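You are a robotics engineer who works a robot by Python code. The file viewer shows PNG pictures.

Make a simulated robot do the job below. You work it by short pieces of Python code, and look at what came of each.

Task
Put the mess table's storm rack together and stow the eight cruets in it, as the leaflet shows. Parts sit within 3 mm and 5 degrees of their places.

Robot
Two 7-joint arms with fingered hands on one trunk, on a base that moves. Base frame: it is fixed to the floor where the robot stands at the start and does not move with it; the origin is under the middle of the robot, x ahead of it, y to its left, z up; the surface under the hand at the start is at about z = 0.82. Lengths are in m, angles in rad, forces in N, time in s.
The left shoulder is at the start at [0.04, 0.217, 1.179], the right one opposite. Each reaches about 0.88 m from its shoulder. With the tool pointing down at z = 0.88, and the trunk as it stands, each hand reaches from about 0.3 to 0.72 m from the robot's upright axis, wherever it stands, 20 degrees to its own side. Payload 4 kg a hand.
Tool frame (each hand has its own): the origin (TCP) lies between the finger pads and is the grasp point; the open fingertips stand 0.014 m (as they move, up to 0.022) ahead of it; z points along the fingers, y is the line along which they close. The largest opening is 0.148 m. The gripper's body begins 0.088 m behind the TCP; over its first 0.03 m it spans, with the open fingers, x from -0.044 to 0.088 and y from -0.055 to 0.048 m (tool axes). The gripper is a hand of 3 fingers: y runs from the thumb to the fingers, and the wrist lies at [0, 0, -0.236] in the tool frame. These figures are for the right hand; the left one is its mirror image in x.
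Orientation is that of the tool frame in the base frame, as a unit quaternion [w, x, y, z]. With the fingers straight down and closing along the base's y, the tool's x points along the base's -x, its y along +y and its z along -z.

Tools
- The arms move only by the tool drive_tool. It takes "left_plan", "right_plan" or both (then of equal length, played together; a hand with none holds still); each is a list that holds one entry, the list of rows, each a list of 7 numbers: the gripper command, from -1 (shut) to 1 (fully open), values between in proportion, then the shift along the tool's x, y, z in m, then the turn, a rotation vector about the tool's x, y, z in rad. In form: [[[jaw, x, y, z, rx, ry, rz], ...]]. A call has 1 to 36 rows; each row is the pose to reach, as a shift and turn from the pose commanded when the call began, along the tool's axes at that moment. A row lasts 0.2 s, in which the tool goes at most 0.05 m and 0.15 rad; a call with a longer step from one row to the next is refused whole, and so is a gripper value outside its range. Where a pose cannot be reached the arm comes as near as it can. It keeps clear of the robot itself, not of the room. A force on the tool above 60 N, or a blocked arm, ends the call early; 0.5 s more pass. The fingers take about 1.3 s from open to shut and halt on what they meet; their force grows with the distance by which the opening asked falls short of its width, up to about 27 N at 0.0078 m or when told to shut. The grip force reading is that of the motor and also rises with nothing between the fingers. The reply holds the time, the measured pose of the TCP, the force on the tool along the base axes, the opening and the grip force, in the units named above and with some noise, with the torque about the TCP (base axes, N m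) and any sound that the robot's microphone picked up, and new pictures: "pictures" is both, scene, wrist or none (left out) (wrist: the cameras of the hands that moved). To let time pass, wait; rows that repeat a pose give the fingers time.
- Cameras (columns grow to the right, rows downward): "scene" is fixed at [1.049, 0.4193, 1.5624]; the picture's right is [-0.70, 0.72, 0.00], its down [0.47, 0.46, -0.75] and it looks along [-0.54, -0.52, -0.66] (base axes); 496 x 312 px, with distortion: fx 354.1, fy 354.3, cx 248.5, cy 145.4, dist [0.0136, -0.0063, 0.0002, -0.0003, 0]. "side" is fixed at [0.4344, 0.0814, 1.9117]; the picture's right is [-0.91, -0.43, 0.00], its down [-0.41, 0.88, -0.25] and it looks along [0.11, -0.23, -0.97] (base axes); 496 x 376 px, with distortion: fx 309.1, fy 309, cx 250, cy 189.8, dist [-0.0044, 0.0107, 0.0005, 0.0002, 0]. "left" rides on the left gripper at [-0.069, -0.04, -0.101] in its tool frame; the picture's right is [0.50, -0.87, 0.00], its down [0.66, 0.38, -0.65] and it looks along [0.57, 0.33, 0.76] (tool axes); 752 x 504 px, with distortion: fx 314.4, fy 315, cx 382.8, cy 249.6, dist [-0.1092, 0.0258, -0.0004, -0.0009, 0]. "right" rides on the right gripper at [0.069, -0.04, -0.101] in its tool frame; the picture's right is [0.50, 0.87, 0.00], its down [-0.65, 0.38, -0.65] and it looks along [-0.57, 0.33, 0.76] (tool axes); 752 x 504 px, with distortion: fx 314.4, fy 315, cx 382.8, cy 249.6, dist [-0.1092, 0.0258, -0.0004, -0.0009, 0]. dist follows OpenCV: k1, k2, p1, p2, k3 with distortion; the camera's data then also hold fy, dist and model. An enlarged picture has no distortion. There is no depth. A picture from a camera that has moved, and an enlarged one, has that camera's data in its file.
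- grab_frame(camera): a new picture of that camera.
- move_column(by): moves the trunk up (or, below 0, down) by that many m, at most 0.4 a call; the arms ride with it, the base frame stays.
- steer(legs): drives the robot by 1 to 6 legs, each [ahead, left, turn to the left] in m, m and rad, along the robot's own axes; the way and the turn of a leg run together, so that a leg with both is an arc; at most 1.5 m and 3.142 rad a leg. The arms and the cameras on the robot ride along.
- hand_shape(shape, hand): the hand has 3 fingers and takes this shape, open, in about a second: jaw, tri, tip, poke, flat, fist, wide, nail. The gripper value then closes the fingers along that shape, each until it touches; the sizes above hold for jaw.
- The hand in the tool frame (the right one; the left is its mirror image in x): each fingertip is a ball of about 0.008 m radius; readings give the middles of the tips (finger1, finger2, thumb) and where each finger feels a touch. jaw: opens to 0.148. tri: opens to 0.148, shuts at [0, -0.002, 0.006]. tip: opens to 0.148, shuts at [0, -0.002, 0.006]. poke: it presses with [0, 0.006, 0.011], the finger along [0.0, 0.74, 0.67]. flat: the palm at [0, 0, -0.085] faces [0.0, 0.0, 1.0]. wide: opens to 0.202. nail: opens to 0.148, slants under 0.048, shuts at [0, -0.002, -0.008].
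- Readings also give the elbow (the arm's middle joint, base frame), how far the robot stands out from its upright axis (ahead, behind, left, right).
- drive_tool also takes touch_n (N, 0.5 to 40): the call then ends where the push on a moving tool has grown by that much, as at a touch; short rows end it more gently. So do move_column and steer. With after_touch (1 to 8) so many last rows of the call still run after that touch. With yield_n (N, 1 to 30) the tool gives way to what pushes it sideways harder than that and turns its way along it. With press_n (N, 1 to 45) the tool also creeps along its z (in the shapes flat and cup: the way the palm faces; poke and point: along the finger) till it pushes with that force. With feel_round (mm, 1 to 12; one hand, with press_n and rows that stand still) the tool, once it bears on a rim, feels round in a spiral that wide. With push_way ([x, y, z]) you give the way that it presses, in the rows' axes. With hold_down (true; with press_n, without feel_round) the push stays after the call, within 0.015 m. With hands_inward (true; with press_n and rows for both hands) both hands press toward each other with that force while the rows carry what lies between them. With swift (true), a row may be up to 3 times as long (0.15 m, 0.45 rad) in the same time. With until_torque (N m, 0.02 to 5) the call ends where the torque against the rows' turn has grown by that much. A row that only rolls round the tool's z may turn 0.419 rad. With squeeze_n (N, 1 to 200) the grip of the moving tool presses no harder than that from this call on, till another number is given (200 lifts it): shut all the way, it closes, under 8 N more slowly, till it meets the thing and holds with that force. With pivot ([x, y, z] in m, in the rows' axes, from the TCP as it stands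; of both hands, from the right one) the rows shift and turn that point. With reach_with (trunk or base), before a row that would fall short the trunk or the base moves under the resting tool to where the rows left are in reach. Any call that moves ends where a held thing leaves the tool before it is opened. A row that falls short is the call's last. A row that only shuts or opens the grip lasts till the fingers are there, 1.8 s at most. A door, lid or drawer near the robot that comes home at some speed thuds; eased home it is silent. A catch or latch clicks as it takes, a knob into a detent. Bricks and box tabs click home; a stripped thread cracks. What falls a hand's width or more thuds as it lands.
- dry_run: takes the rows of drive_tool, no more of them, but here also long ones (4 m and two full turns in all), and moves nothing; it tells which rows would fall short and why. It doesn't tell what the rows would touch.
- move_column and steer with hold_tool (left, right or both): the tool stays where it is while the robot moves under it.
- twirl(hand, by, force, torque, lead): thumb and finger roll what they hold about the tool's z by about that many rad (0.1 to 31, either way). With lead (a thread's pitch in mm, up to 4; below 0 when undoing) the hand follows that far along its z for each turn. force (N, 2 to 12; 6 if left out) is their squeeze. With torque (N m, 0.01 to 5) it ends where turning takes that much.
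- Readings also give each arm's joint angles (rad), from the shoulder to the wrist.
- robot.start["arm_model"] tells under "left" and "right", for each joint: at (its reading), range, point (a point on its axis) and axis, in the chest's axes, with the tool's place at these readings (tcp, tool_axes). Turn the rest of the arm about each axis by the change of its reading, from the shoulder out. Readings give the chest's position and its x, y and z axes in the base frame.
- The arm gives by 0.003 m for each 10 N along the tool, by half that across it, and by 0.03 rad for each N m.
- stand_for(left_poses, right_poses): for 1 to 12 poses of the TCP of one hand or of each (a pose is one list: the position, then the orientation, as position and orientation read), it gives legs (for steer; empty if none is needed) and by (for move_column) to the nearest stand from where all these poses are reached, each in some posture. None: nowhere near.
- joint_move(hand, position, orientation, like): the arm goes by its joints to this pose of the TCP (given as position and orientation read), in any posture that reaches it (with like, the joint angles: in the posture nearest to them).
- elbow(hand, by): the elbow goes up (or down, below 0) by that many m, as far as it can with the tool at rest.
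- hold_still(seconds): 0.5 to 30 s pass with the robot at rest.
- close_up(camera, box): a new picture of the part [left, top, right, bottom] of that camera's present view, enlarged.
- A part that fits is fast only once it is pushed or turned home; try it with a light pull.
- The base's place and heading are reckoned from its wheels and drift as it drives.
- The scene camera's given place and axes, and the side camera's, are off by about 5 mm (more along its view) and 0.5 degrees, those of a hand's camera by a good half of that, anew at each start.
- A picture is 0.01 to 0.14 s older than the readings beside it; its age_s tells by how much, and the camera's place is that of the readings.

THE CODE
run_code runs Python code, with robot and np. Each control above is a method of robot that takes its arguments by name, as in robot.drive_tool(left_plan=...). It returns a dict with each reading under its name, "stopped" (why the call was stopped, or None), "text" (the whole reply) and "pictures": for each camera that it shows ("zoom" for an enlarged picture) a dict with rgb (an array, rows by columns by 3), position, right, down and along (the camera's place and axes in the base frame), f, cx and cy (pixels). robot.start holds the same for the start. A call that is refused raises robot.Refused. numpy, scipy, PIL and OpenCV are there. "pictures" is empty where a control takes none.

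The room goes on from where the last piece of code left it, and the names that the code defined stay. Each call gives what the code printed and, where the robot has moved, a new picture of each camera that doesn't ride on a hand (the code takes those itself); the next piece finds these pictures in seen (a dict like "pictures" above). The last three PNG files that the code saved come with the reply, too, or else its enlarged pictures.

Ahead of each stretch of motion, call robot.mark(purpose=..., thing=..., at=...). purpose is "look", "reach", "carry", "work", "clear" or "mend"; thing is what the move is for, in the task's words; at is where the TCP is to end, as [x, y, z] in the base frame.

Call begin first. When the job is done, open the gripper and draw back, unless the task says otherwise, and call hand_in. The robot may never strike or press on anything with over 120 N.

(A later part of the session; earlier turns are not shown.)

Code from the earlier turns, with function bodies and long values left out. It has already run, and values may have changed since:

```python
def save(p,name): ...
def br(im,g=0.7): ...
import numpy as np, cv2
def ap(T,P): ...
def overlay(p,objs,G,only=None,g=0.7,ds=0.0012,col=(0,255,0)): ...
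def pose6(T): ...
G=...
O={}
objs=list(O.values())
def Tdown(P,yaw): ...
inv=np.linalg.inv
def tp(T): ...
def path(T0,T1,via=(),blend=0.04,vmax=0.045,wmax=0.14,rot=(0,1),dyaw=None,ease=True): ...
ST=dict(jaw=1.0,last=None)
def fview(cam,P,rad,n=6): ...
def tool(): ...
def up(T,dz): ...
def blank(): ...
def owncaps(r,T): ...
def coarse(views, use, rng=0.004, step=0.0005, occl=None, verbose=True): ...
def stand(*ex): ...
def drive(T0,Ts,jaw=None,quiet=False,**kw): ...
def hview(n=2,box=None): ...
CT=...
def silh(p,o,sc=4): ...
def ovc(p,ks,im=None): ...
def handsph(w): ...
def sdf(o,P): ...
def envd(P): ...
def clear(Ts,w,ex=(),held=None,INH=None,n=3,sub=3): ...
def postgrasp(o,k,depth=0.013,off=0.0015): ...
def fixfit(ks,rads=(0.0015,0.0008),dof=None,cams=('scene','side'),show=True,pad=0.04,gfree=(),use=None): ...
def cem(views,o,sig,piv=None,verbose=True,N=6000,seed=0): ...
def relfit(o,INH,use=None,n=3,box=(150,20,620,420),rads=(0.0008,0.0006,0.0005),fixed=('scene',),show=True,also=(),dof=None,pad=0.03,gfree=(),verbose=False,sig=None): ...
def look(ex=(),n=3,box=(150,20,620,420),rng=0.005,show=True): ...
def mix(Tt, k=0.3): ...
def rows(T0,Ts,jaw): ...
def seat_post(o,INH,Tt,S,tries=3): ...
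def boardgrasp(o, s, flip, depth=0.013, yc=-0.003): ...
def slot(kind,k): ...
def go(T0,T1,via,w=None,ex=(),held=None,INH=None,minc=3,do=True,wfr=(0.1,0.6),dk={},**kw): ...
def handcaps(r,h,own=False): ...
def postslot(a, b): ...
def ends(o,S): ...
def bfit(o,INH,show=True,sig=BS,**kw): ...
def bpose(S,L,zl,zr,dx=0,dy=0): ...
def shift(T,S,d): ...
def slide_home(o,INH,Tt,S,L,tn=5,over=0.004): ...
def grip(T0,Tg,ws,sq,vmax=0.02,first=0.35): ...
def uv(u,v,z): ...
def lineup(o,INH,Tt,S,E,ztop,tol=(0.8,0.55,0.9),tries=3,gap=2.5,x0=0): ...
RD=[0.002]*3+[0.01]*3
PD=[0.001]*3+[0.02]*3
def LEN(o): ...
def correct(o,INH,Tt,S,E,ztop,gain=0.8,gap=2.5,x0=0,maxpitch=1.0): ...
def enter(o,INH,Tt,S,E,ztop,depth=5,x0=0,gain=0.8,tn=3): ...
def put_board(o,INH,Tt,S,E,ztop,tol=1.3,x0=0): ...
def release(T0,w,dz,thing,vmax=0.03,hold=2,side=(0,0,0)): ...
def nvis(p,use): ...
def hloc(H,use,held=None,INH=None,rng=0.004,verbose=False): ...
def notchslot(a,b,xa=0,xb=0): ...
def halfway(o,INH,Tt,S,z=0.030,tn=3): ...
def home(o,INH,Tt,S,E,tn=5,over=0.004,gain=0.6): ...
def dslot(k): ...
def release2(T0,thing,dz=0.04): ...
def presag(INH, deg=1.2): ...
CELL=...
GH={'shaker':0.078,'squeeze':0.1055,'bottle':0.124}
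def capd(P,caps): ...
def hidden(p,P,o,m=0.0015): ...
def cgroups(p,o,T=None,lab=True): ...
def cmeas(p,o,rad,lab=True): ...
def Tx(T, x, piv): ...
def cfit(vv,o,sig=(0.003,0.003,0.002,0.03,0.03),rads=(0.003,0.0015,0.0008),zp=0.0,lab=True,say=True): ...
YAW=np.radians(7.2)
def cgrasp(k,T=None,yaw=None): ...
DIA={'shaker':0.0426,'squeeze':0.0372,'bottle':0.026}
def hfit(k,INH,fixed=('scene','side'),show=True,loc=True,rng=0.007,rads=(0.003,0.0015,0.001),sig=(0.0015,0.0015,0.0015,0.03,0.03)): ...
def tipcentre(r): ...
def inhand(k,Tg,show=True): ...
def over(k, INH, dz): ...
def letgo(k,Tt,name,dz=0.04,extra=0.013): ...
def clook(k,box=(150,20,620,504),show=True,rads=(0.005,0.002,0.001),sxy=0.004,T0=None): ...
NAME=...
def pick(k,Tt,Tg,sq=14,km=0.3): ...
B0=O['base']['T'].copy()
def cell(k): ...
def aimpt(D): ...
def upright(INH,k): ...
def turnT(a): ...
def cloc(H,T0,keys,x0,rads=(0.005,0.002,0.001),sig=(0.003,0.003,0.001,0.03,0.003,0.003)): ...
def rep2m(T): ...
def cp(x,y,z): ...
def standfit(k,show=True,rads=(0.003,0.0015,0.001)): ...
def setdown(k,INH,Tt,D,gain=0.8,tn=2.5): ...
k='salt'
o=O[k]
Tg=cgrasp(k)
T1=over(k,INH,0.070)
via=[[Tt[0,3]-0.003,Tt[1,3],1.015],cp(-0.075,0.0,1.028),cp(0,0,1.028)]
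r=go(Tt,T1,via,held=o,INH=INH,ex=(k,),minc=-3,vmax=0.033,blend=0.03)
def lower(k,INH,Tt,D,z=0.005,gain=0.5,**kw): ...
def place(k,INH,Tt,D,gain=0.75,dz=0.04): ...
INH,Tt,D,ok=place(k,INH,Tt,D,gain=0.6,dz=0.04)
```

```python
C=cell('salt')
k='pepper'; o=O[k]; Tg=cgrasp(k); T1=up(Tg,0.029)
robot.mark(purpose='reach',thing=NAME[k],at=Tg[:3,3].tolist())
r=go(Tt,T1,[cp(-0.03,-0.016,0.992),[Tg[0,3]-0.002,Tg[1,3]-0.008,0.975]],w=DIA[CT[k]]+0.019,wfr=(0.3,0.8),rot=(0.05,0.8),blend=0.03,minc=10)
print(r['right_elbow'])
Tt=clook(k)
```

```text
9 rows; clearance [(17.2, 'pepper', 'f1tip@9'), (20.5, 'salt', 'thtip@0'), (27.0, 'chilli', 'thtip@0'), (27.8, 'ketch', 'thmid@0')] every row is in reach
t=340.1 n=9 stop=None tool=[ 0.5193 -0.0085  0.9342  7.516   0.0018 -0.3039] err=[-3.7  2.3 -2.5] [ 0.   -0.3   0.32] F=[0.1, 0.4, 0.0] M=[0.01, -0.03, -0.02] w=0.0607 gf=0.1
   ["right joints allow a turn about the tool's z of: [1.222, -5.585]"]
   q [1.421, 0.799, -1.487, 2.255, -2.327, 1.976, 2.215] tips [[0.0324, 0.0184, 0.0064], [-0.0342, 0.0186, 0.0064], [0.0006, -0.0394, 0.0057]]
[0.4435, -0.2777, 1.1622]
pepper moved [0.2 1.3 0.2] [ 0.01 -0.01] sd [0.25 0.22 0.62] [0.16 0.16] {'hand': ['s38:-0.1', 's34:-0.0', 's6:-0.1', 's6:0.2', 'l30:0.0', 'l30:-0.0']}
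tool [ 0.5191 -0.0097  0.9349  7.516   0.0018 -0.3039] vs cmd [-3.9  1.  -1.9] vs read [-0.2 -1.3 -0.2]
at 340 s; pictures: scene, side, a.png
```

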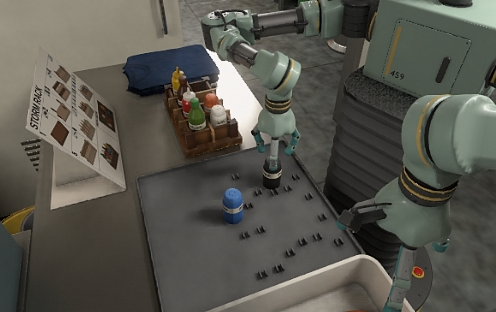

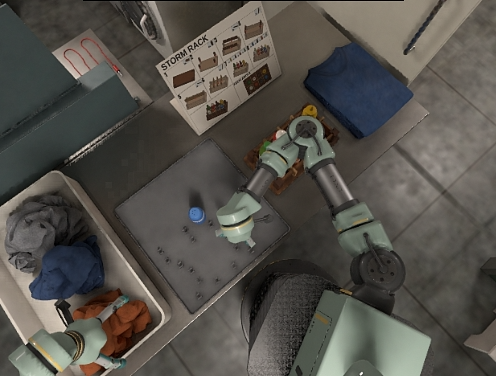

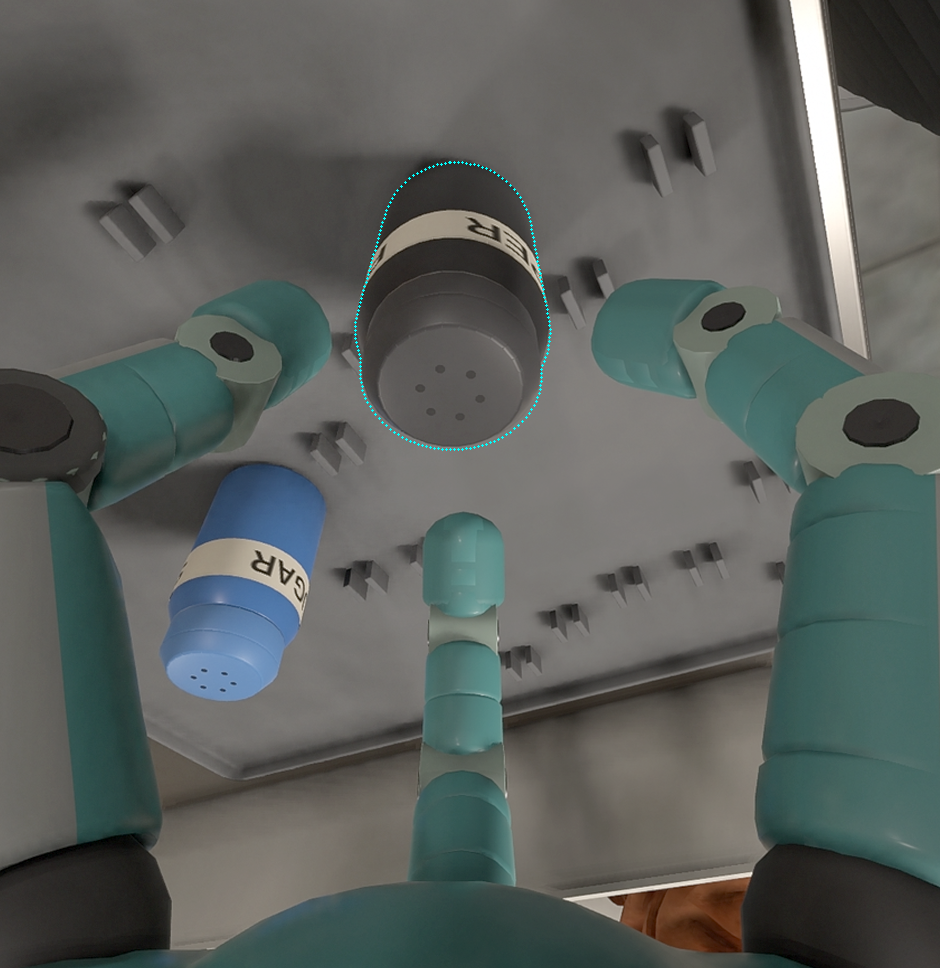

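```python
INH,Tt,r=pick(k,Tt,Tg,km=0.25,sq=15); print(r['right_elbow'])
assert all(t is not None for t in r['right_touch'])
INH=upright(INH,k); C=cell(k); T1=over(k,INH,0.062); print(tp(T1),(INH[:3,3]*1000).round(1))
via=[[Tt[0,3]-0.002,Tt[1,3]-0.006,1.0],cp(-0.20,-0.022,1.044),cp(0,-0.003,1.044)]
robot.mark(purpose='carry',thing=NAME[k],at=over(k,INH,0)[:3,3].tolist())
r=go(Tt,T1,via,held=o,INH=INH,ex=(k,),minc=-3,vmax=0.036,blend=0.03); print(r['right_elbow'])
INH,Tt,D=hfit(k,INH,sig=(0.0007,0.0007,0.002,0.02,0.02))
```

```text
t=342.5 n=7 stop=None tool=[ 0.5217 -0.0112  0.9072  7.0379  0.344   0.1781] err=[-1.4 -0.4 -0.5] [ 0.34  0.18 -0.16] F=[0.8, 0.5, 0.7] M=[0.0, -0.02, 0.02] w=0.0462 gf=15.6
   ['right_mean force: [0.01, -0.45, 0.18]', 'right_touch: [[0.0182, 0.0098, 0.0042], [-0.0194, 0.0095, 0.0036], [0.0, -0.0219, 0.0037]]', "right joints allow a turn about the tool's z of: [1.222, -5.585]"]
   q [1.36, 0.803, -1.508, 2.224, -2.368, 1.927, 2.215] tips [[0.0217, 0.0127, 0.0039], [-0.0235, 0.013, 0.0046], [-0.0005, -0.0282, 0.0036]]
pepper moved [-0.2  0.2 -0.3] [ 0.9  -0.04] sd [0.35 0.31 0.82] [0.42 0.46] {'hand': ['s30:0.0', 's29:0.0', 'l30:0.1', 'l27:0.0']}
tips centre [-1.  -1.5] INH [-1.  -0.  80.2] tool [ 0.5221 -0.011   0.9081  7.0867  0.2407  0.1248]
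[0.4384, -0.28, 1.1464]
[ 0.4346 -0.3916  0.9916  7.2    -0.215   0.013 ] [-0.9 -1.  80.3]
17 rows; clearance [(0.6, 'table', 'held@0'), (17.1, 'L2', 'held@17'), (17.4, 'D2', 'held@17'), (17.4, 'SP', 'held@17')] every row is in reach
t=347.1 n=17 stop=None tool=[ 0.4345 -0.3916  0.9907  7.1205 -0.1196  0.0411] err=[-0.1 -0.1 -0.9] [ 0.1   0.03 -0.08] F=[0.0, -0.9, -0.7] M=[0.02, -0.02, 0.01] w=0.0459 gf=15.2
   ['right_touch: [[0.0179, 0.0111, 0.0037], [-0.0186, 0.0099, 0.0039], [0.0003, -0.0233, 0.0041]]', "right joints allow a turn about the tool's z of: [2.094, -3.84]"]
   q [1.669, 1.686, -1.56, 1.852, -2.25, 2.059, 0.895] tips [[0.0222, 0.0118, 0.0033], [-0.0235, 0.013, 0.0046], [-0.0005, -0.0282, 0.0036]]
[0.1559, -0.3962, 1.2007]
coarse [-2.5 -0.5 -1. ] score 3.50 next 3.25 n 641
tool [ 0.437  -0.3913  0.9929  7.1743 -0.0262  0.0114] vs cmd [2.4 0.3 1.3]
pepper moved [-0.2  0.   0.4] [ 0.71 -0.31] sd [0.16 0.17 0.18] [0.35 0.3 ] {'scene': ['s37:-0.1', 's25:0.5', 's8:0.3', 'l30:-0.1', 'l22:0.1'], 'side': ['s14:-0.2', 'l26:0.0', 'l17:-0.0'], 'hand': ['s23:0.1', 's24:-0.1', 'l30:0.1', 'l27:0.0']}
in cell frame: bottom [-2.4  1.9 63.7] grip [ -1.2   2.  140.2] tilt [0.95 0.06] INH [-1.3 -0.  79.9]
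at 347 s; pictures: scene, side, a.png, b.png
```

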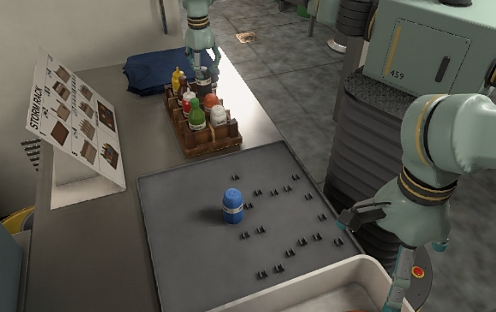

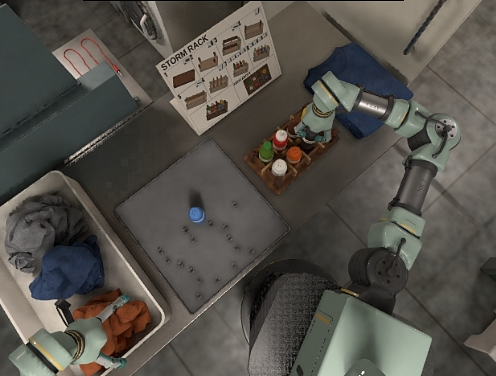

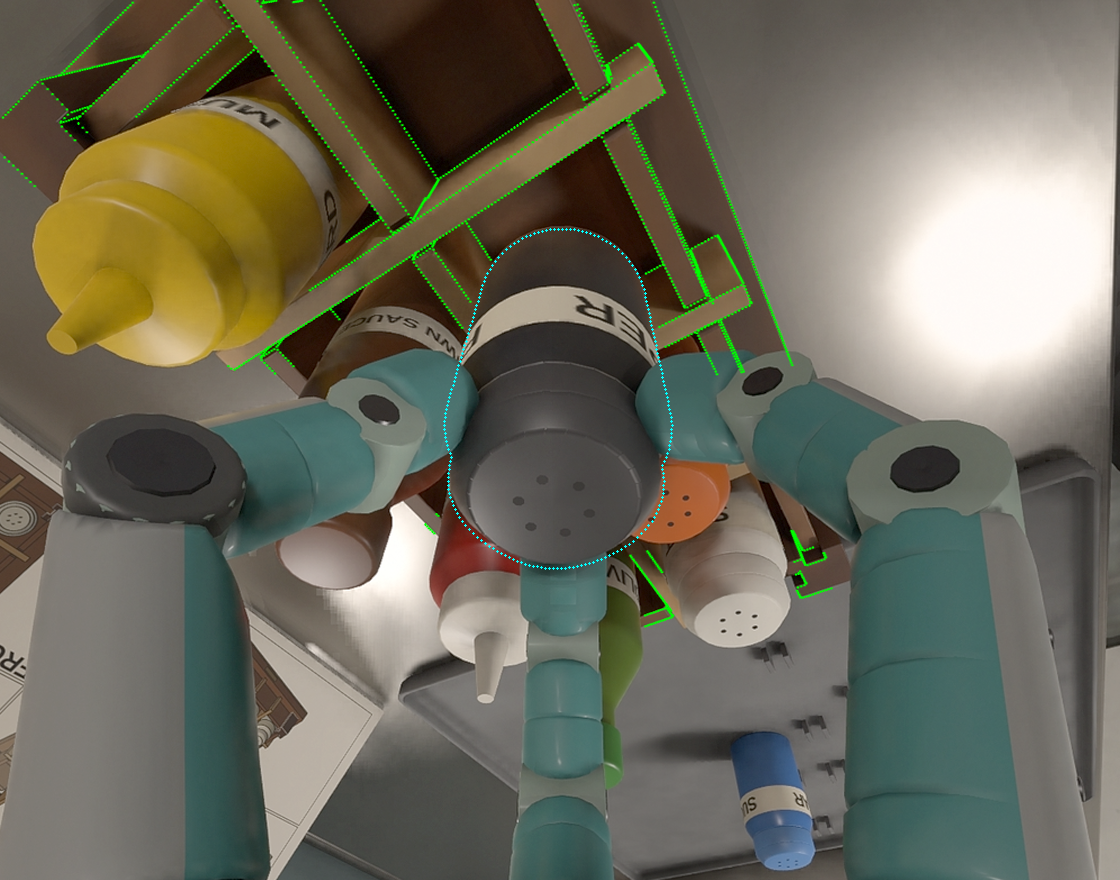

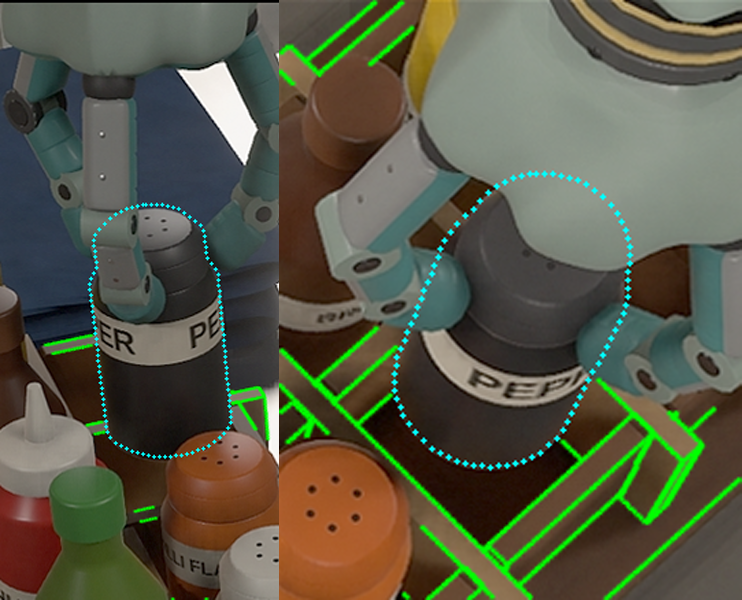

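```python
INH,Tt,D,ok=place(k,INH,Tt,D,gain=0.9,dz=0.04); print(ok)
```

```text
[(6.4, 'chilli', 'f2tip@6'), (15.5, 'must', 'thprox@6'), (16.8, 'ketch', 'f2prox@6')]
6 rows None [0.6, 0.0, -1.5] [[0.0178, 0.0091, 0.0043], [-0.0194, 0.0087, 0.0042], [0.0007, -0.023, 0.0053]]
coarse [-0.   2.  -1.5] score 3.30 next 2.98 n 459
tool [ 0.435  -0.3937  0.9356  7.1055 -0.0974 -0.0514] vs cmd [ 0.1 -1.7  1.4]
pepper moved [ 0.4 -0.4 -1. ] [-0.12 -0.  ] sd [0.16 0.16 0.23] [0.27 0.23] {'scene': ['s15:-0.1', 'l9:-0.1', 'l9:0.0'], 'side': ['s17:0.1', 'l23:0.1', 'l15:0.0'], 'hand': ['s27:-0.0', 's25:0.2', 'l30:-0.0', 'l27:0.0']}
in cell frame: bottom [1.  1.6 5.4] grip [ 2.1  1.5 81.9] tilt [ 0.8  -0.08] INH [-1.6 -0.6 80.9]
t=350.1 n=4 stop=stopped in row 4 (right hand): the force on the tool changed by as much as was asked; the commanded pose now lies on the row's line, as far along as the tool got tool=[ 0.4327 -0.3918  0.9298  7.081  -0.0112 -0.0021] err=[-1.7  0.2  3.6] [ 0.09  0.05 -0.02] F=[-0.3, 1.0, 0.3] M=[0.0, 0.01, 0.0] w=0.0445 gf=14.8
   ['right_touch: [[0.0177, 0.0098, 0.0035], [-0.019, 0.0095, 0.0039], [-0.0006, -0.0225, 0.0051]]', "right joints allow a turn about the tool's z of: [1.92, -4.014]", "stopped in row 4 (right hand): the force on the tool changed by as much as was asked; the commanded pose now lies on the row's line, as far along as the tool got"]
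   q [1.593, 1.691, -1.686, 1.852, -2.157, 1.782, 1.031] tips [[0.0222, 0.0118, 0.0033], [-0.0235, 0.013, 0.0046], [0.0002, -0.0275, 0.0045]]
coarse [-2.5 -0.  -0.5] score 3.26 next 2.82 n 452
tool [ 0.4348 -0.3917  0.9304  7.1569 -0.0546 -0.0216] vs cmd [2.1 0.1 0.6]
pepper moved [-0.1 -0.   0.5] [0.07 0.18] sd [0.17 0.17 0.23] [0.3 0.3] {'scene': ['s14:-0.2', 's6:0.2', 'l7:-0.2', 'l9:-0.1'], 'side': ['s6:0.2', 'l25:0.1', 'l17:0.0'], 'hand': ['s28:-0.0', 's27:0.1', 'l30:-0.0', 'l27:0.0']}
in cell frame: bottom [-0.7  0.3  0.7] grip [ 0.4  0.5 77.2] tilt [0.82 0.16] INH [-1.2 -0.5 80.4]
release clearance [(5.6, 'chilli', 'f2tip@1'), (15.4, 'must', 'thmid@1')]
coarse [ 0.5 -0.   0.5] score 3.62 next 3.21 n 708
pepper moved [-0.4 -0.2  0.2] [-0.   -0.01] sd [0.1  0.11 0.19] [0.06 0.06] {'scene': ['s14:-0.2', 's9:-0.3', 's8:0.1', 'l7:-0.3', 'l12:-0.2'], 'side': ['s24:-0.1', 's29:0.3', 's8:1.0', 'l29:0.1', 'l28:0.0'], 'hand': ['s41:-0.1', 's43:0.3', 's8:-0.8', 's6:0.2', 'l29:-0.1', 'l30:-0.1']}
STANDS at [-0.4  0.   0.2] tool [ 0.4341 -0.3918  0.97    7.157   0.0284 -0.0409]
True
at 352 s; pictures: scene, side, a.png, b.png
```

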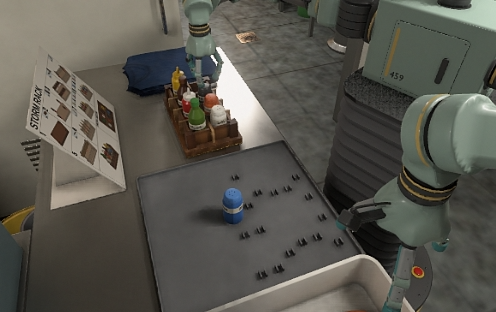

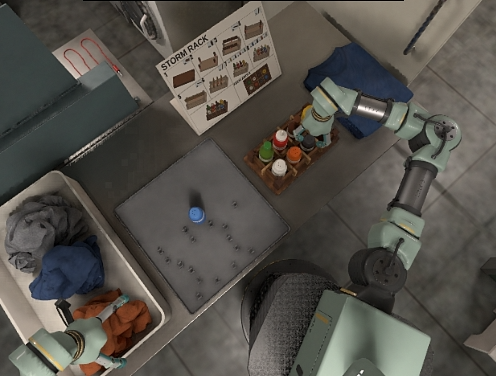

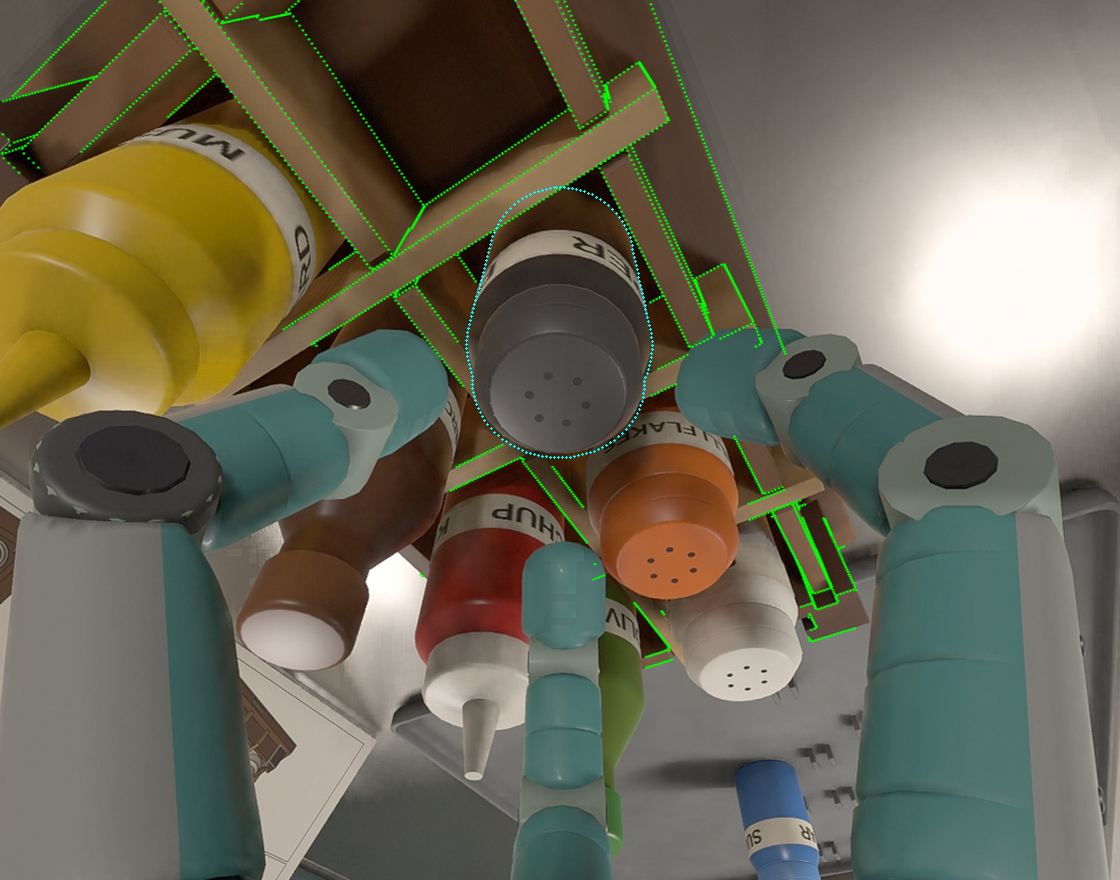

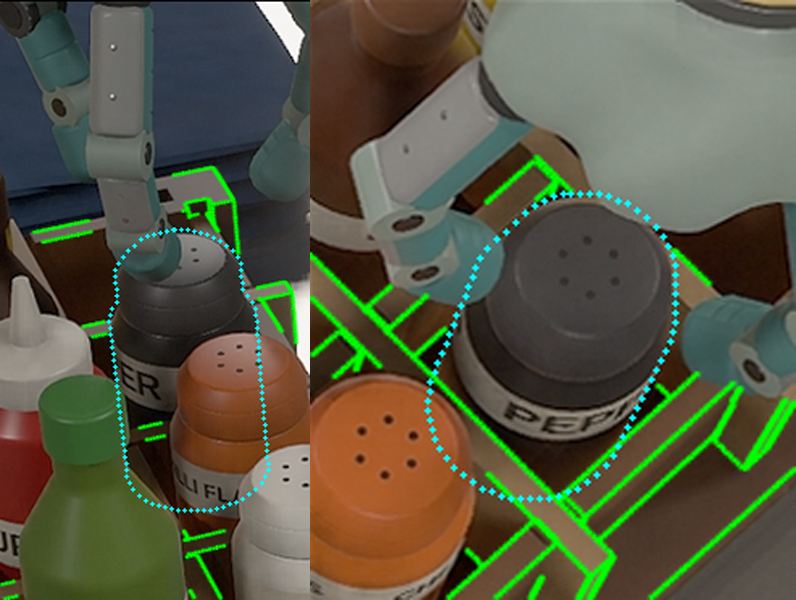

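```python
C=cell('pepper')
k='sugar'; o=O[k]; Tg=cgrasp(k); T1=up(Tg,0.029)
robot.mark(purpose='reach',thing=NAME[k],at=Tg[:3,3].tolist())
r=go(Tt,T1,[cp(-0.015,-0.010,1.012),cp(-0.19,0.0,1.012),[Tg[0,3]-0.006,Tg[1,3]-0.008,0.978]],w=DIA[CT[k]]+0.019,wfr=(0.3,0.8),rot=(0.05,0.8),blend=0.03,minc=10)
print(r['right_elbow'])
Tt=clook(k)
```

```text
14 rows; clearance [(17.2, 'sugar', 'thtip@14'), (20.8, 'pepper', 'f2tip@0'), (25.2, 'chilli', 'f2tip@0'), (29.0, 'must', 'thmid@0')] every row is in reach
t=356.2 n=14 stop=None tool=[ 0.6767 -0.0015  0.9345  7.0073 -0.3461  0.213 ] err=[-0.3  2.  -2.3] [-0.35  0.21 -0.19] F=[-0.3, -0.1, 0.6] M=[0.03, -0.01, 0.03] w=0.0614 gf=0.0
   ["right joints allow a turn about the tool's z of: [1.571, -4.887]"]
   q [1.48, 0.578, -1.491, 1.587, -2.295, 1.96, 1.785] tips [[0.0342, 0.0193, 0.0057], [-0.0342, 0.0192, 0.0064], [0.0003, -0.0379, 0.0066]]
[0.4933, -0.2159, 1.1675]
sugar moved [-0.2  0.5  0.8] [-0.02  0.06] sd [0.24 0.22 0.62] [0.15 0.16] {'hand': ['s38:-0.4', 's43:0.2', 's9:0.2', 's7:0.2', 'l30:-0.0', 'l30:-0.1']}
tool [ 0.6769 -0.0021  0.9345  7.0073 -0.3461  0.213 ] vs cmd [-0.1  1.4 -2.2] vs read [ 0.2 -0.5 -0.8]
at 356 s; pictures: scene, side, a.png
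```

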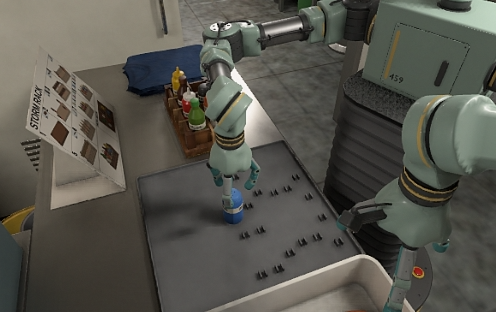

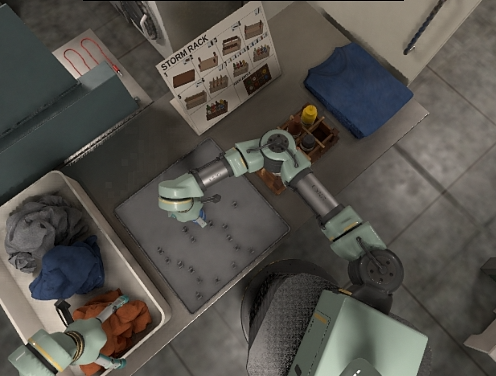

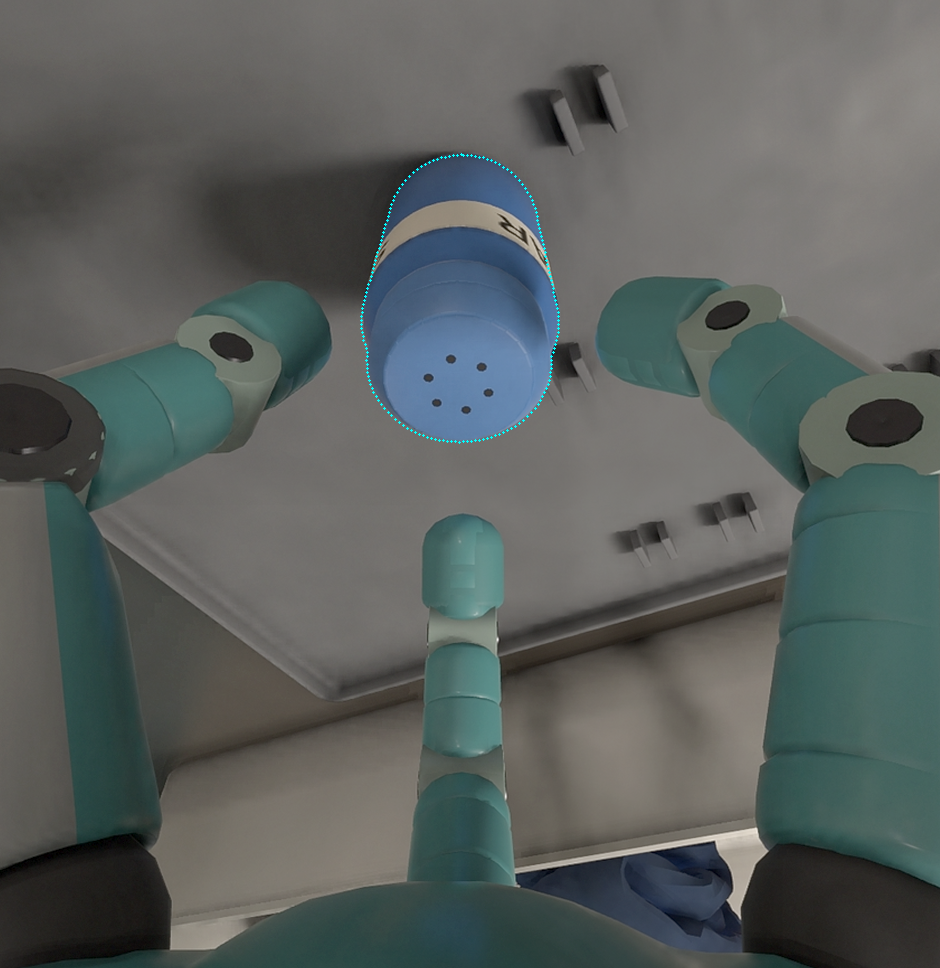

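```python
INH,Tt,r=pick(k,Tt,Tg,km=0.25,sq=15); print(r['right_elbow'])
assert all(t is not None for t in r['right_touch'])
INH=upright(INH,k); C=cell(k); T1=over(k,INH,0.070); print(tp(T1),(INH[:3,3]*1000).round(1))
via=[[Tt[0,3]-0.005,Tt[1,3]-0.005,1.0],cp(-0.28,-0.012,1.046),cp(0,-0.003,1.046)]
robot.mark(purpose='carry',thing=NAME[k],at=over(k,INH,0)[:3,3].tolist())
r=go(Tt,T1,via,held=o,INH=INH,ex=(k,),minc=-3,vmax=0.036,blend=0.03); print(r['right_elbow'])
INH,Tt,D=hfit(k,INH,sig=(0.0007,0.0007,0.002,0.02,0.02))
```

```text
t=358.8 n=7 stop=None tool=[ 0.6775 -0.0023  0.9052  7.4592 -0.0038 -0.0823] err=[ 0.4  1.2 -2.6] [-0.   -0.08  0.26] F=[0.0, -0.1, 0.4] M=[-0.01, 0.01, -0.03] w=0.0411 gf=15.4
   ['right_mean force: [0.15, -0.08, -0.01]', 'right_touch: [[0.0176, 0.0101, 0.0046], [-0.0189, 0.0108, 0.0049], [-0.0002, -0.0217, 0.0052]]', "right joints allow a turn about the tool's z of: [1.571, -4.887]"]
   q [1.422, 0.585, -1.489, 1.588, -2.316, 1.906, 1.799] tips [[0.0222, 0.0128, 0.0046], [-0.0232, 0.0143, 0.0052], [0.0003, -0.0262, 0.0054]]
sugar moved [ 0.3 -0.2  1.2] [0.03 0.24] sd [0.36 0.32 0.81] [0.39 0.45] {'hand': ['s27:-0.0', 's28:0.0', 'l30:-0.0', 'l24:0.0']}
tips centre [-0.9  0.1] INH [-0.9  0.  78.8] tool [ 0.6773 -0.0026  0.9067  7.3814 -0.0027 -0.0576]
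[0.488, -0.217, 1.1501]
[ 0.408  -0.4555  0.9981  7.2    -0.0116 -0.0581] [-1.1 -0.  78.8]
21 rows; clearance [(0.9, 'table', 'held@0'), (19.1, 'P2', 'held@21'), (19.2, 'must', 'held@21'), (19.8, 'pepper', 'held@21')] every row is in reach
t=364.4 n=21 stop=None tool=[ 0.4051 -0.4592  0.9998  7.0015 -0.1329  0.059 ] err=[-2.9 -3.7  1.7] [-0.12  0.12 -0.2 ] F=[-0.1, 0.2, -1.6] M=[0.02, 0.01, -0.02] w=0.0416 gf=15.3
   ['right_touch: [[0.0179, 0.0097, 0.005], [-0.0183, 0.0112, 0.0051], [0.0007, -0.0227, 0.0047]]', "right joints allow a turn about the tool's z of: [2.793, -3.665]"]
   q [1.726, 1.74, -1.532, 1.658, -2.356, 2.192, 0.567] tips [[0.0219, 0.0118, 0.0045], [-0.0224, 0.0126, 0.005], [0.0003, -0.0262, 0.0054]]
[0.1369, -0.3977, 1.1836]
coarse [-0.   3.  -1.5] score 3.40 next 3.18 n 738
tool [ 0.408  -0.4581  0.9997  7.2197 -0.0889 -0.1253] vs cmd [-0.1 -2.6  1.6]
sugar moved [ 0.1 -0.4  1. ] [0.22 0.49] sd [0.17 0.17 0.18] [0.28 0.25] {'scene': ['s32:-0.1', 's34:0.2', 'l30:-0.1', 'l19:0.1'], 'side': ['s20:0.0', 'l23:-0.0', 'l15:-0.0'], 'hand': ['s27:0.1', 's26:0.0', 'l30:-0.0', 'l23:0.1']}
in cell frame: bottom [ 2.8  0.6 72.6] grip [  2.8   1.2 149.1] tilt [-0.04  0.45] INH [-0.6 -0.1 77.7]
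at 364 s; pictures: scene, side, a.png, b.png
```

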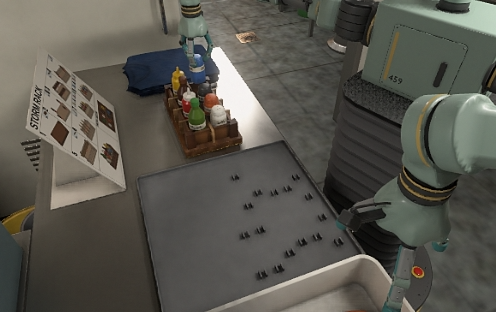

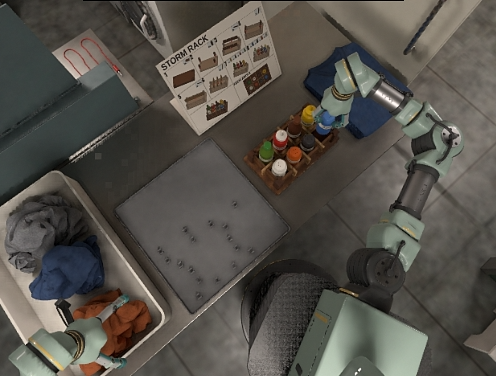

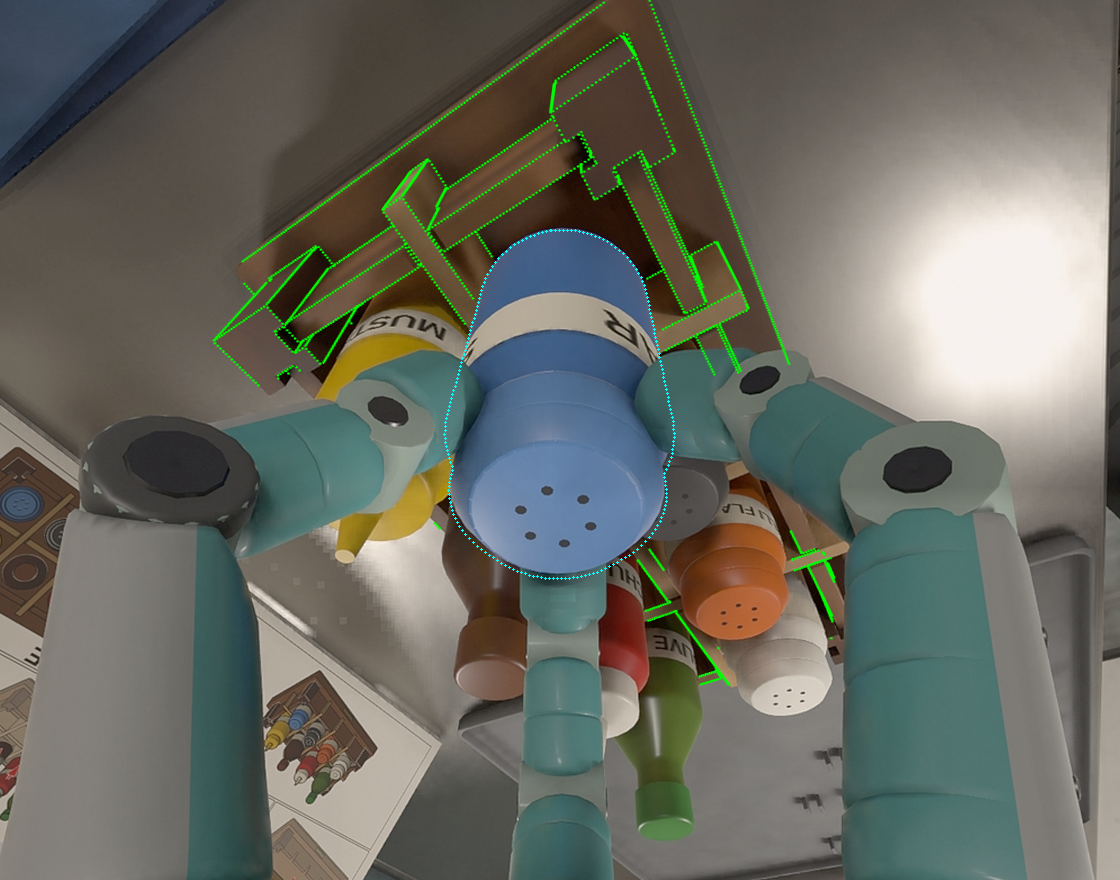

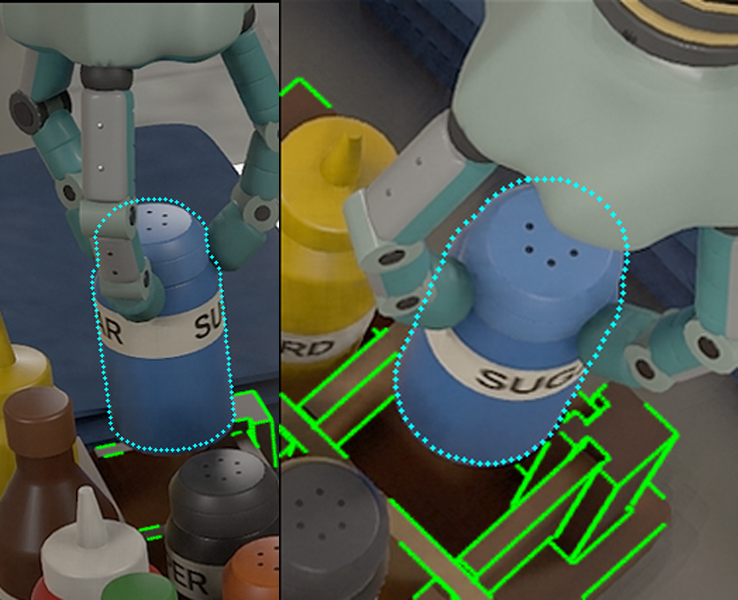

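```python
INH,Tt,D,ok=place(k,INH,Tt,D,gain=0.7,dz=0.04); print(ok)
```

```text
[(6.8, 'pepper', 'f2mid@6'), (16.8, 'L2', 'f1tip@6'), (17.3, 'E1', 'thtip@6')]
6 rows None [0.7, 0.0, -1.5] [[0.0182, 0.0098, 0.0052], [-0.0194, 0.0112, 0.005], [0.0004, -0.0225, 0.0049]]
coarse [ 0.5 -0.  -0. ] score 3.22 next 2.90 n 476
tool [ 0.4078 -0.4558  0.9317  7.2362 -0.126  -0.1167] vs cmd [-0.3  0.2 -0.3]
sugar moved [ 0.  -0.1 -0.1] [ 0.04 -0.04] sd [0.17 0.17 0.24] [0.27 0.25] {'scene': ['s18:-0.1', 'l10:-0.2', 'l7:-0.0'], 'side': ['s7:-0.1', 's11:0.1', 'l25:0.1', 'l17:0.0'], 'hand': ['s23:0.0', 's23:0.0', 'l29:-0.1', 'l23:0.1']}
in cell frame: bottom [ 0.8 -0.3  4.6] grip [ 0.8  0.3 81.1] tilt [-0.03  0.42] INH [-0.7 -0.1 77.8]
t=367.3 n=4 stop=stopped in row 4 (right hand): the force on the tool changed by as much as was asked; the commanded pose now lies on the row's line, as far along as the tool got tool=[ 0.4069 -0.455   0.9269  7.0793 -0.0743 -0.16  ] err=[-1.1  0.2  3.7] [ 0.05 -0.04 -0.16] F=[-1.3, -0.1, 0.0] M=[-0.04, 0.04, 0.0] w=0.0422 gf=15.2
   ['right_touch: [[0.018, 0.0087, 0.005], [-0.0185, 0.01, 0.0055], [0.0, -0.0222, 0.0045]]', "right joints allow a turn about the tool's z of: [2.269, -3.84]", "stopped in row 4 (right hand): the force on the tool changed by as much as was asked; the commanded pose now lies on the row's line, as far along as the tool got"]
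   q [1.695, 1.754, -1.74, 1.679, -2.183, 1.841, 0.768] tips [[0.0219, 0.0118, 0.0045], [-0.0224, 0.0126, 0.005], [0.0003, -0.0262, 0.0054]]
coarse [-1. -0. -1.] score 3.11 next 2.92 n 468
tool [ 0.4081 -0.4548  0.9273  7.261  -0.1321 -0.15  ] vs cmd [1.2 0.2 0.4]
sugar moved [-0.1 -0.4  0.5] [ 0.08 -0.2 ] sd [0.17 0.18 0.24] [0.32 0.32] {'scene': ['s18:-0.2', 's6:0.2', 'l10:-0.0', 'l6:0.1'], 'side': ['s10:-0.0', 'l25:-0.0', 'l16:-0.1'], 'hand': ['s18:-0.0', 's22:-0.0', 's5:-0.2', 'l29:-0.1', 'l24:0.1']}
in cell frame: bottom [-0.1 -0.1  0.7] grip [ 0.1  0.2 77.2] tilt [0.14 0.23] INH [-0.8 -0.4 77.2]
release clearance [(4.9, 'pepper', 'f2tip@1'), (17.0, 'L2', 'f1tip@0')]
coarse [-0.5 -1.5 -1. ] score 3.42 next 3.21 n 754
sugar moved [0.1 0.2 0.3] [-0.  0.] sd [0.1  0.11 0.18] [0.06 0.06] {'scene': ['s17:-0.2', 's9:-0.1', 's9:0.2', 'l10:-0.2', 'l12:-0.1'], 'side': ['s25:0.0', 's22:0.1', 'l27:-0.0', 'l29:-0.0'], 'hand': ['s44:-0.1', 's48:0.1', 's7:-0.1', 's8:0.1', 'l29:-0.2', 'l30:-0.1']}
STANDS at [-0.3 -0.1  0.3] tool [ 0.4088 -0.4535  0.9679  7.2418 -0.0657 -0.1363]
True
at 370 s; pictures: scene, side, a.png, b.png
```

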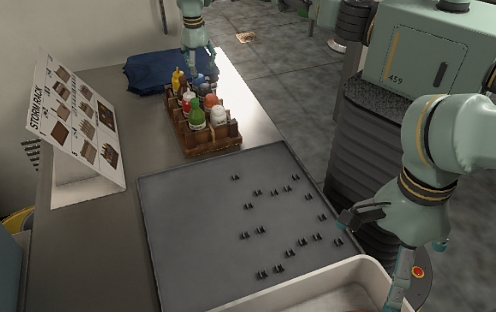

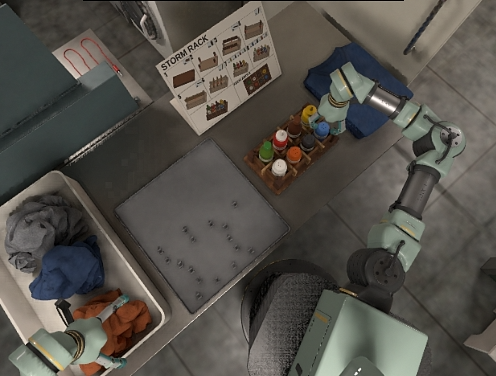

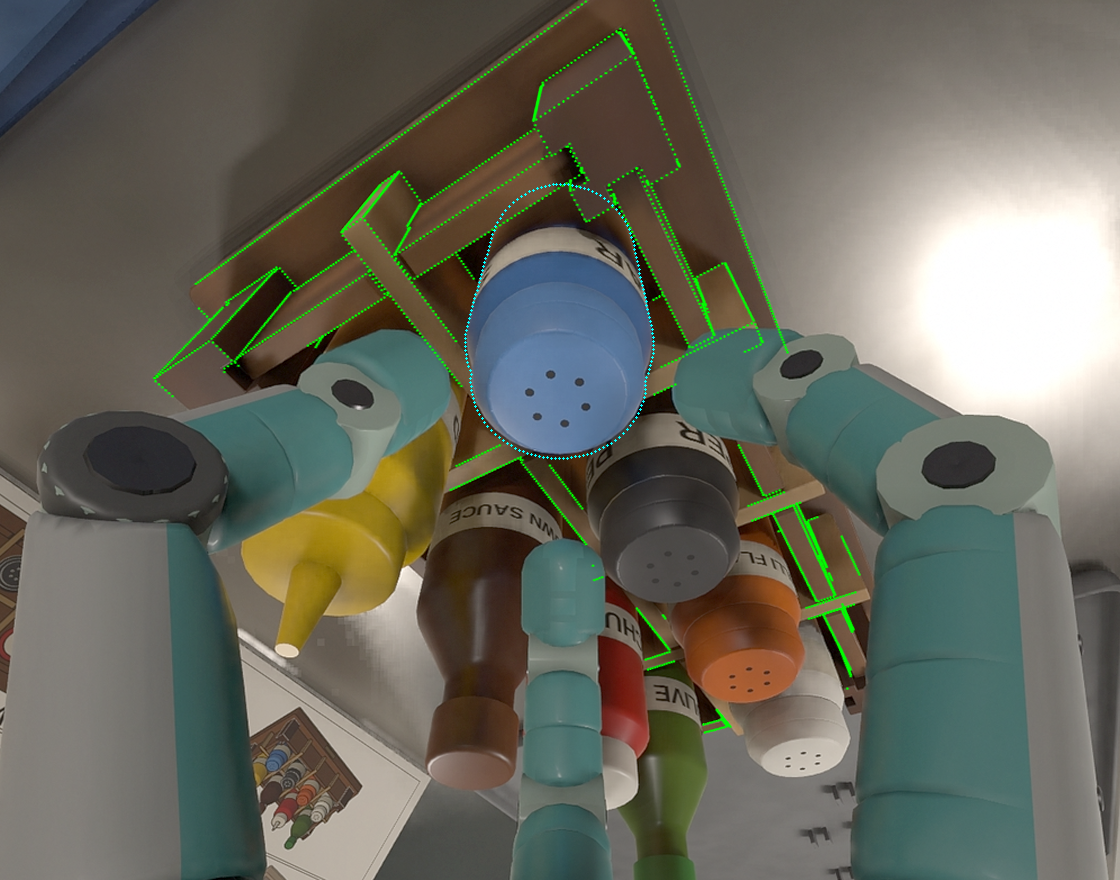

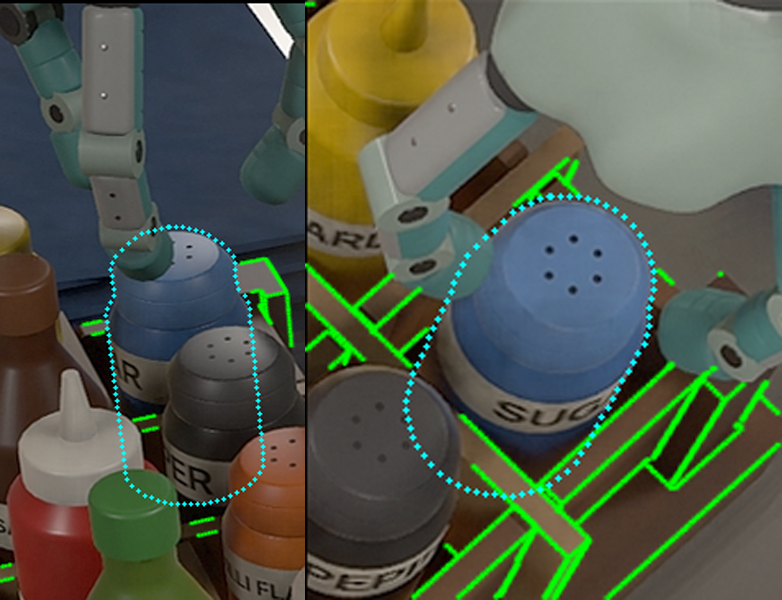

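```python
C=cell('sugar'); T1=Tdown(cp(0.02,-0.125,1.04),YAW)
robot.mark(purpose='clear',thing='storm rack',at=T1[:3,3].tolist())
r=go(Tt,T1,[cp(0.003,-0.015,1.015)],w=0.148,wfr=(0.35,0.9),blend=0.03,minc=15,vmax=0.035); print(r['right_elbow'],r['right_grip_width'])
ks=['base','P1','P2','P3','P4','D1','D2','D3','L1','L2','SP','E1','E2']
vv=fixfit(ks,dof={kk:([0.002,0.002,0.0002,0.001,0.001,0.005] if kk=='base' else PD if kk[0]=='P' else RD) for kk in ks},show=False)
print('base moved',((inv(B0)@O['base']['T'])[:3,3]*1000).round(2),pose6(inv(B0)@O['base']['T'])[3:].round(2))
Bi=inv(O['base']['T'])
for kk in ks[1:]: print(kk, (Bi@O[kk]['T'])[:3,3].round(4)*1000, pose6(Bi@O[kk]['T'])[3:].round(2))
H=hview(2,[0,0,752,504]); h,Tt=hloc(H,stand(),rng=0.006); h['caps']=owncaps(ST['last'],Tt); h.pop('_lg',None)
P=np.vstack([ap(O[kk]['T'],np.array([[0,0,0],[0,0,0.14]])) for kk in CT]); v3={c:fview(c,P,0.06) for c in ('scene','side')}; v3['hand']=h
for kk in CT:
    cfit(v3,O[kk],sig=(0.002,0.002,0.001,0.003,0.003),rads=(0.002,0.001),say=False); D=Bi@O[kk]['T']
    print(kk,((D[:3,3]-[CELL[kk][0]*0.068,CELL[kk][1]*0.068,0])*1000).round(1),np.degrees(D[:2,2]).round(2))
save(ovc(h,list(CT),overlay(h,objs,G)),'a.png'); save(br(v3['scene']),'b.png'); save(ovc(v3['side'],list(CT),overlay(v3['side'],objs,G)),'c.png')
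```

```text
7 rows; clearance [(18.6, 'sugar', 'thtip@0'), (23.4, 'pepper', 'f2tip@0'), (25.5, 'brown', 'f2mid@0'), (31.1, 'must', 'thtip@0')] every row is in reach
t=371.6 n=7 stop=None tool=[ 0.2834 -0.4287  1.0369  7.0722 -0.0953 -0.0944] err=[-2.8 -3.4 -3.1] [-0.1  -0.09 -0.13] F=[-0.8, -0.1, -0.3] M=[0.0, 0.02, 0.01] w=0.1367 gf=0.0
   ["right joints allow a turn about the tool's z of: [2.967, -3.665]"]
   q [1.581, 2.059, -1.269, 1.953, -2.337, 2.356, 0.452] tips [[0.0703, 0.0408, 0.0058], [-0.0696, 0.0405, 0.0051], [0.0, -0.079, 0.0062]]
[0.0222, -0.367, 1.1943] 0.1367
base/scene n305 0.14 | base/side n385 0.21 | P1/scene n118 0.12 | P1/side n138 0.14 | P2/scene n38 0.08 | P2/side n119 0.04 | P3/scene n120 0.06 | P3/side n118 0.11 | P4/scene n119 0.06 | P4/side n36 0.06 | D1/scene n117 0.10 | D1/side n172 0.06 | D2/scene n119 0.13 | D2/side n184 0.08 | D3/scene n129 0.14 | D3/side n194 0.06 | L1/scene n255 0.13 | L1/side n111 0.08 | L2/scene n69 0.09 | L2/side n269 0.12 | SP/scene n134 0.09 | SP/side n348 0.08 | E1/scene n6 0.04 | E1/side n41 0.12 | E2/scene n165 0.18 | E2/side n161 0.14
base moved [-0.07  0.06 -0.3 ] [ 0.01  0.   -0.06]
P1 [-135.9   67.5  -10.8] [-90.54   0.12  -0.12]
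P2 [136.4 -67.3 -10.8] [89.81  0.06 -0.04]
P3 [-135.4  -68.3  -10.3] [ 0.57 -0.05 -0.21]
P4 [136.5  68.3 -10.8] [-179.73   -0.02    0.08]
D1 [68.8  0.7  0.6] [-89.93  -0.09  -0.09]
D2 [0.8 0.3 0.7] [-90.02  -0.01   0.03]
D3 [-67.1  -0.6   1. ] [-89.89  -0.04  -0.02]
L1 [ 0.2 68.2  1.2] [0.35 0.43 0.06]
L2 [  2.  -67.9   0.5] [ 0.47 -0.13  0.13]
SP [ 0.7 -0.2  1.4] [ 0.24 -0.16 -0.07]
E1 [136.5   0.8   0.7] [-89.74   0.27  -0.11]
E2 [-135.8   -0.7    0.8] [-89.7   -0.62  -0.02]
coarse [-0.5  2.   1. ] score 3.58 next 3.41 n 956
salt [-0.8 -0.1  2.6] [0.06 0.06]
pepper [-0.1 -0.1  2.8] [0.03 0.05]
sugar [-0.1 -0.2  2.7] [0.04 0.04]
chilli [ 0.4 -0.5  2.8] [0.06 0.02]
oil [ 0.3 -0.5  2.8] [ 0.09 -0.01]
brown [-0.6  0.2  2.8] [-0.02 -0.03]
ketch [-1.9 -0.1  2.7] [0.02 0.03]
must [-0.3 -0.7  2.7] [0.02 0.03]
at 372 s; pictures: scene, side, a.png, b.png, c.png
```

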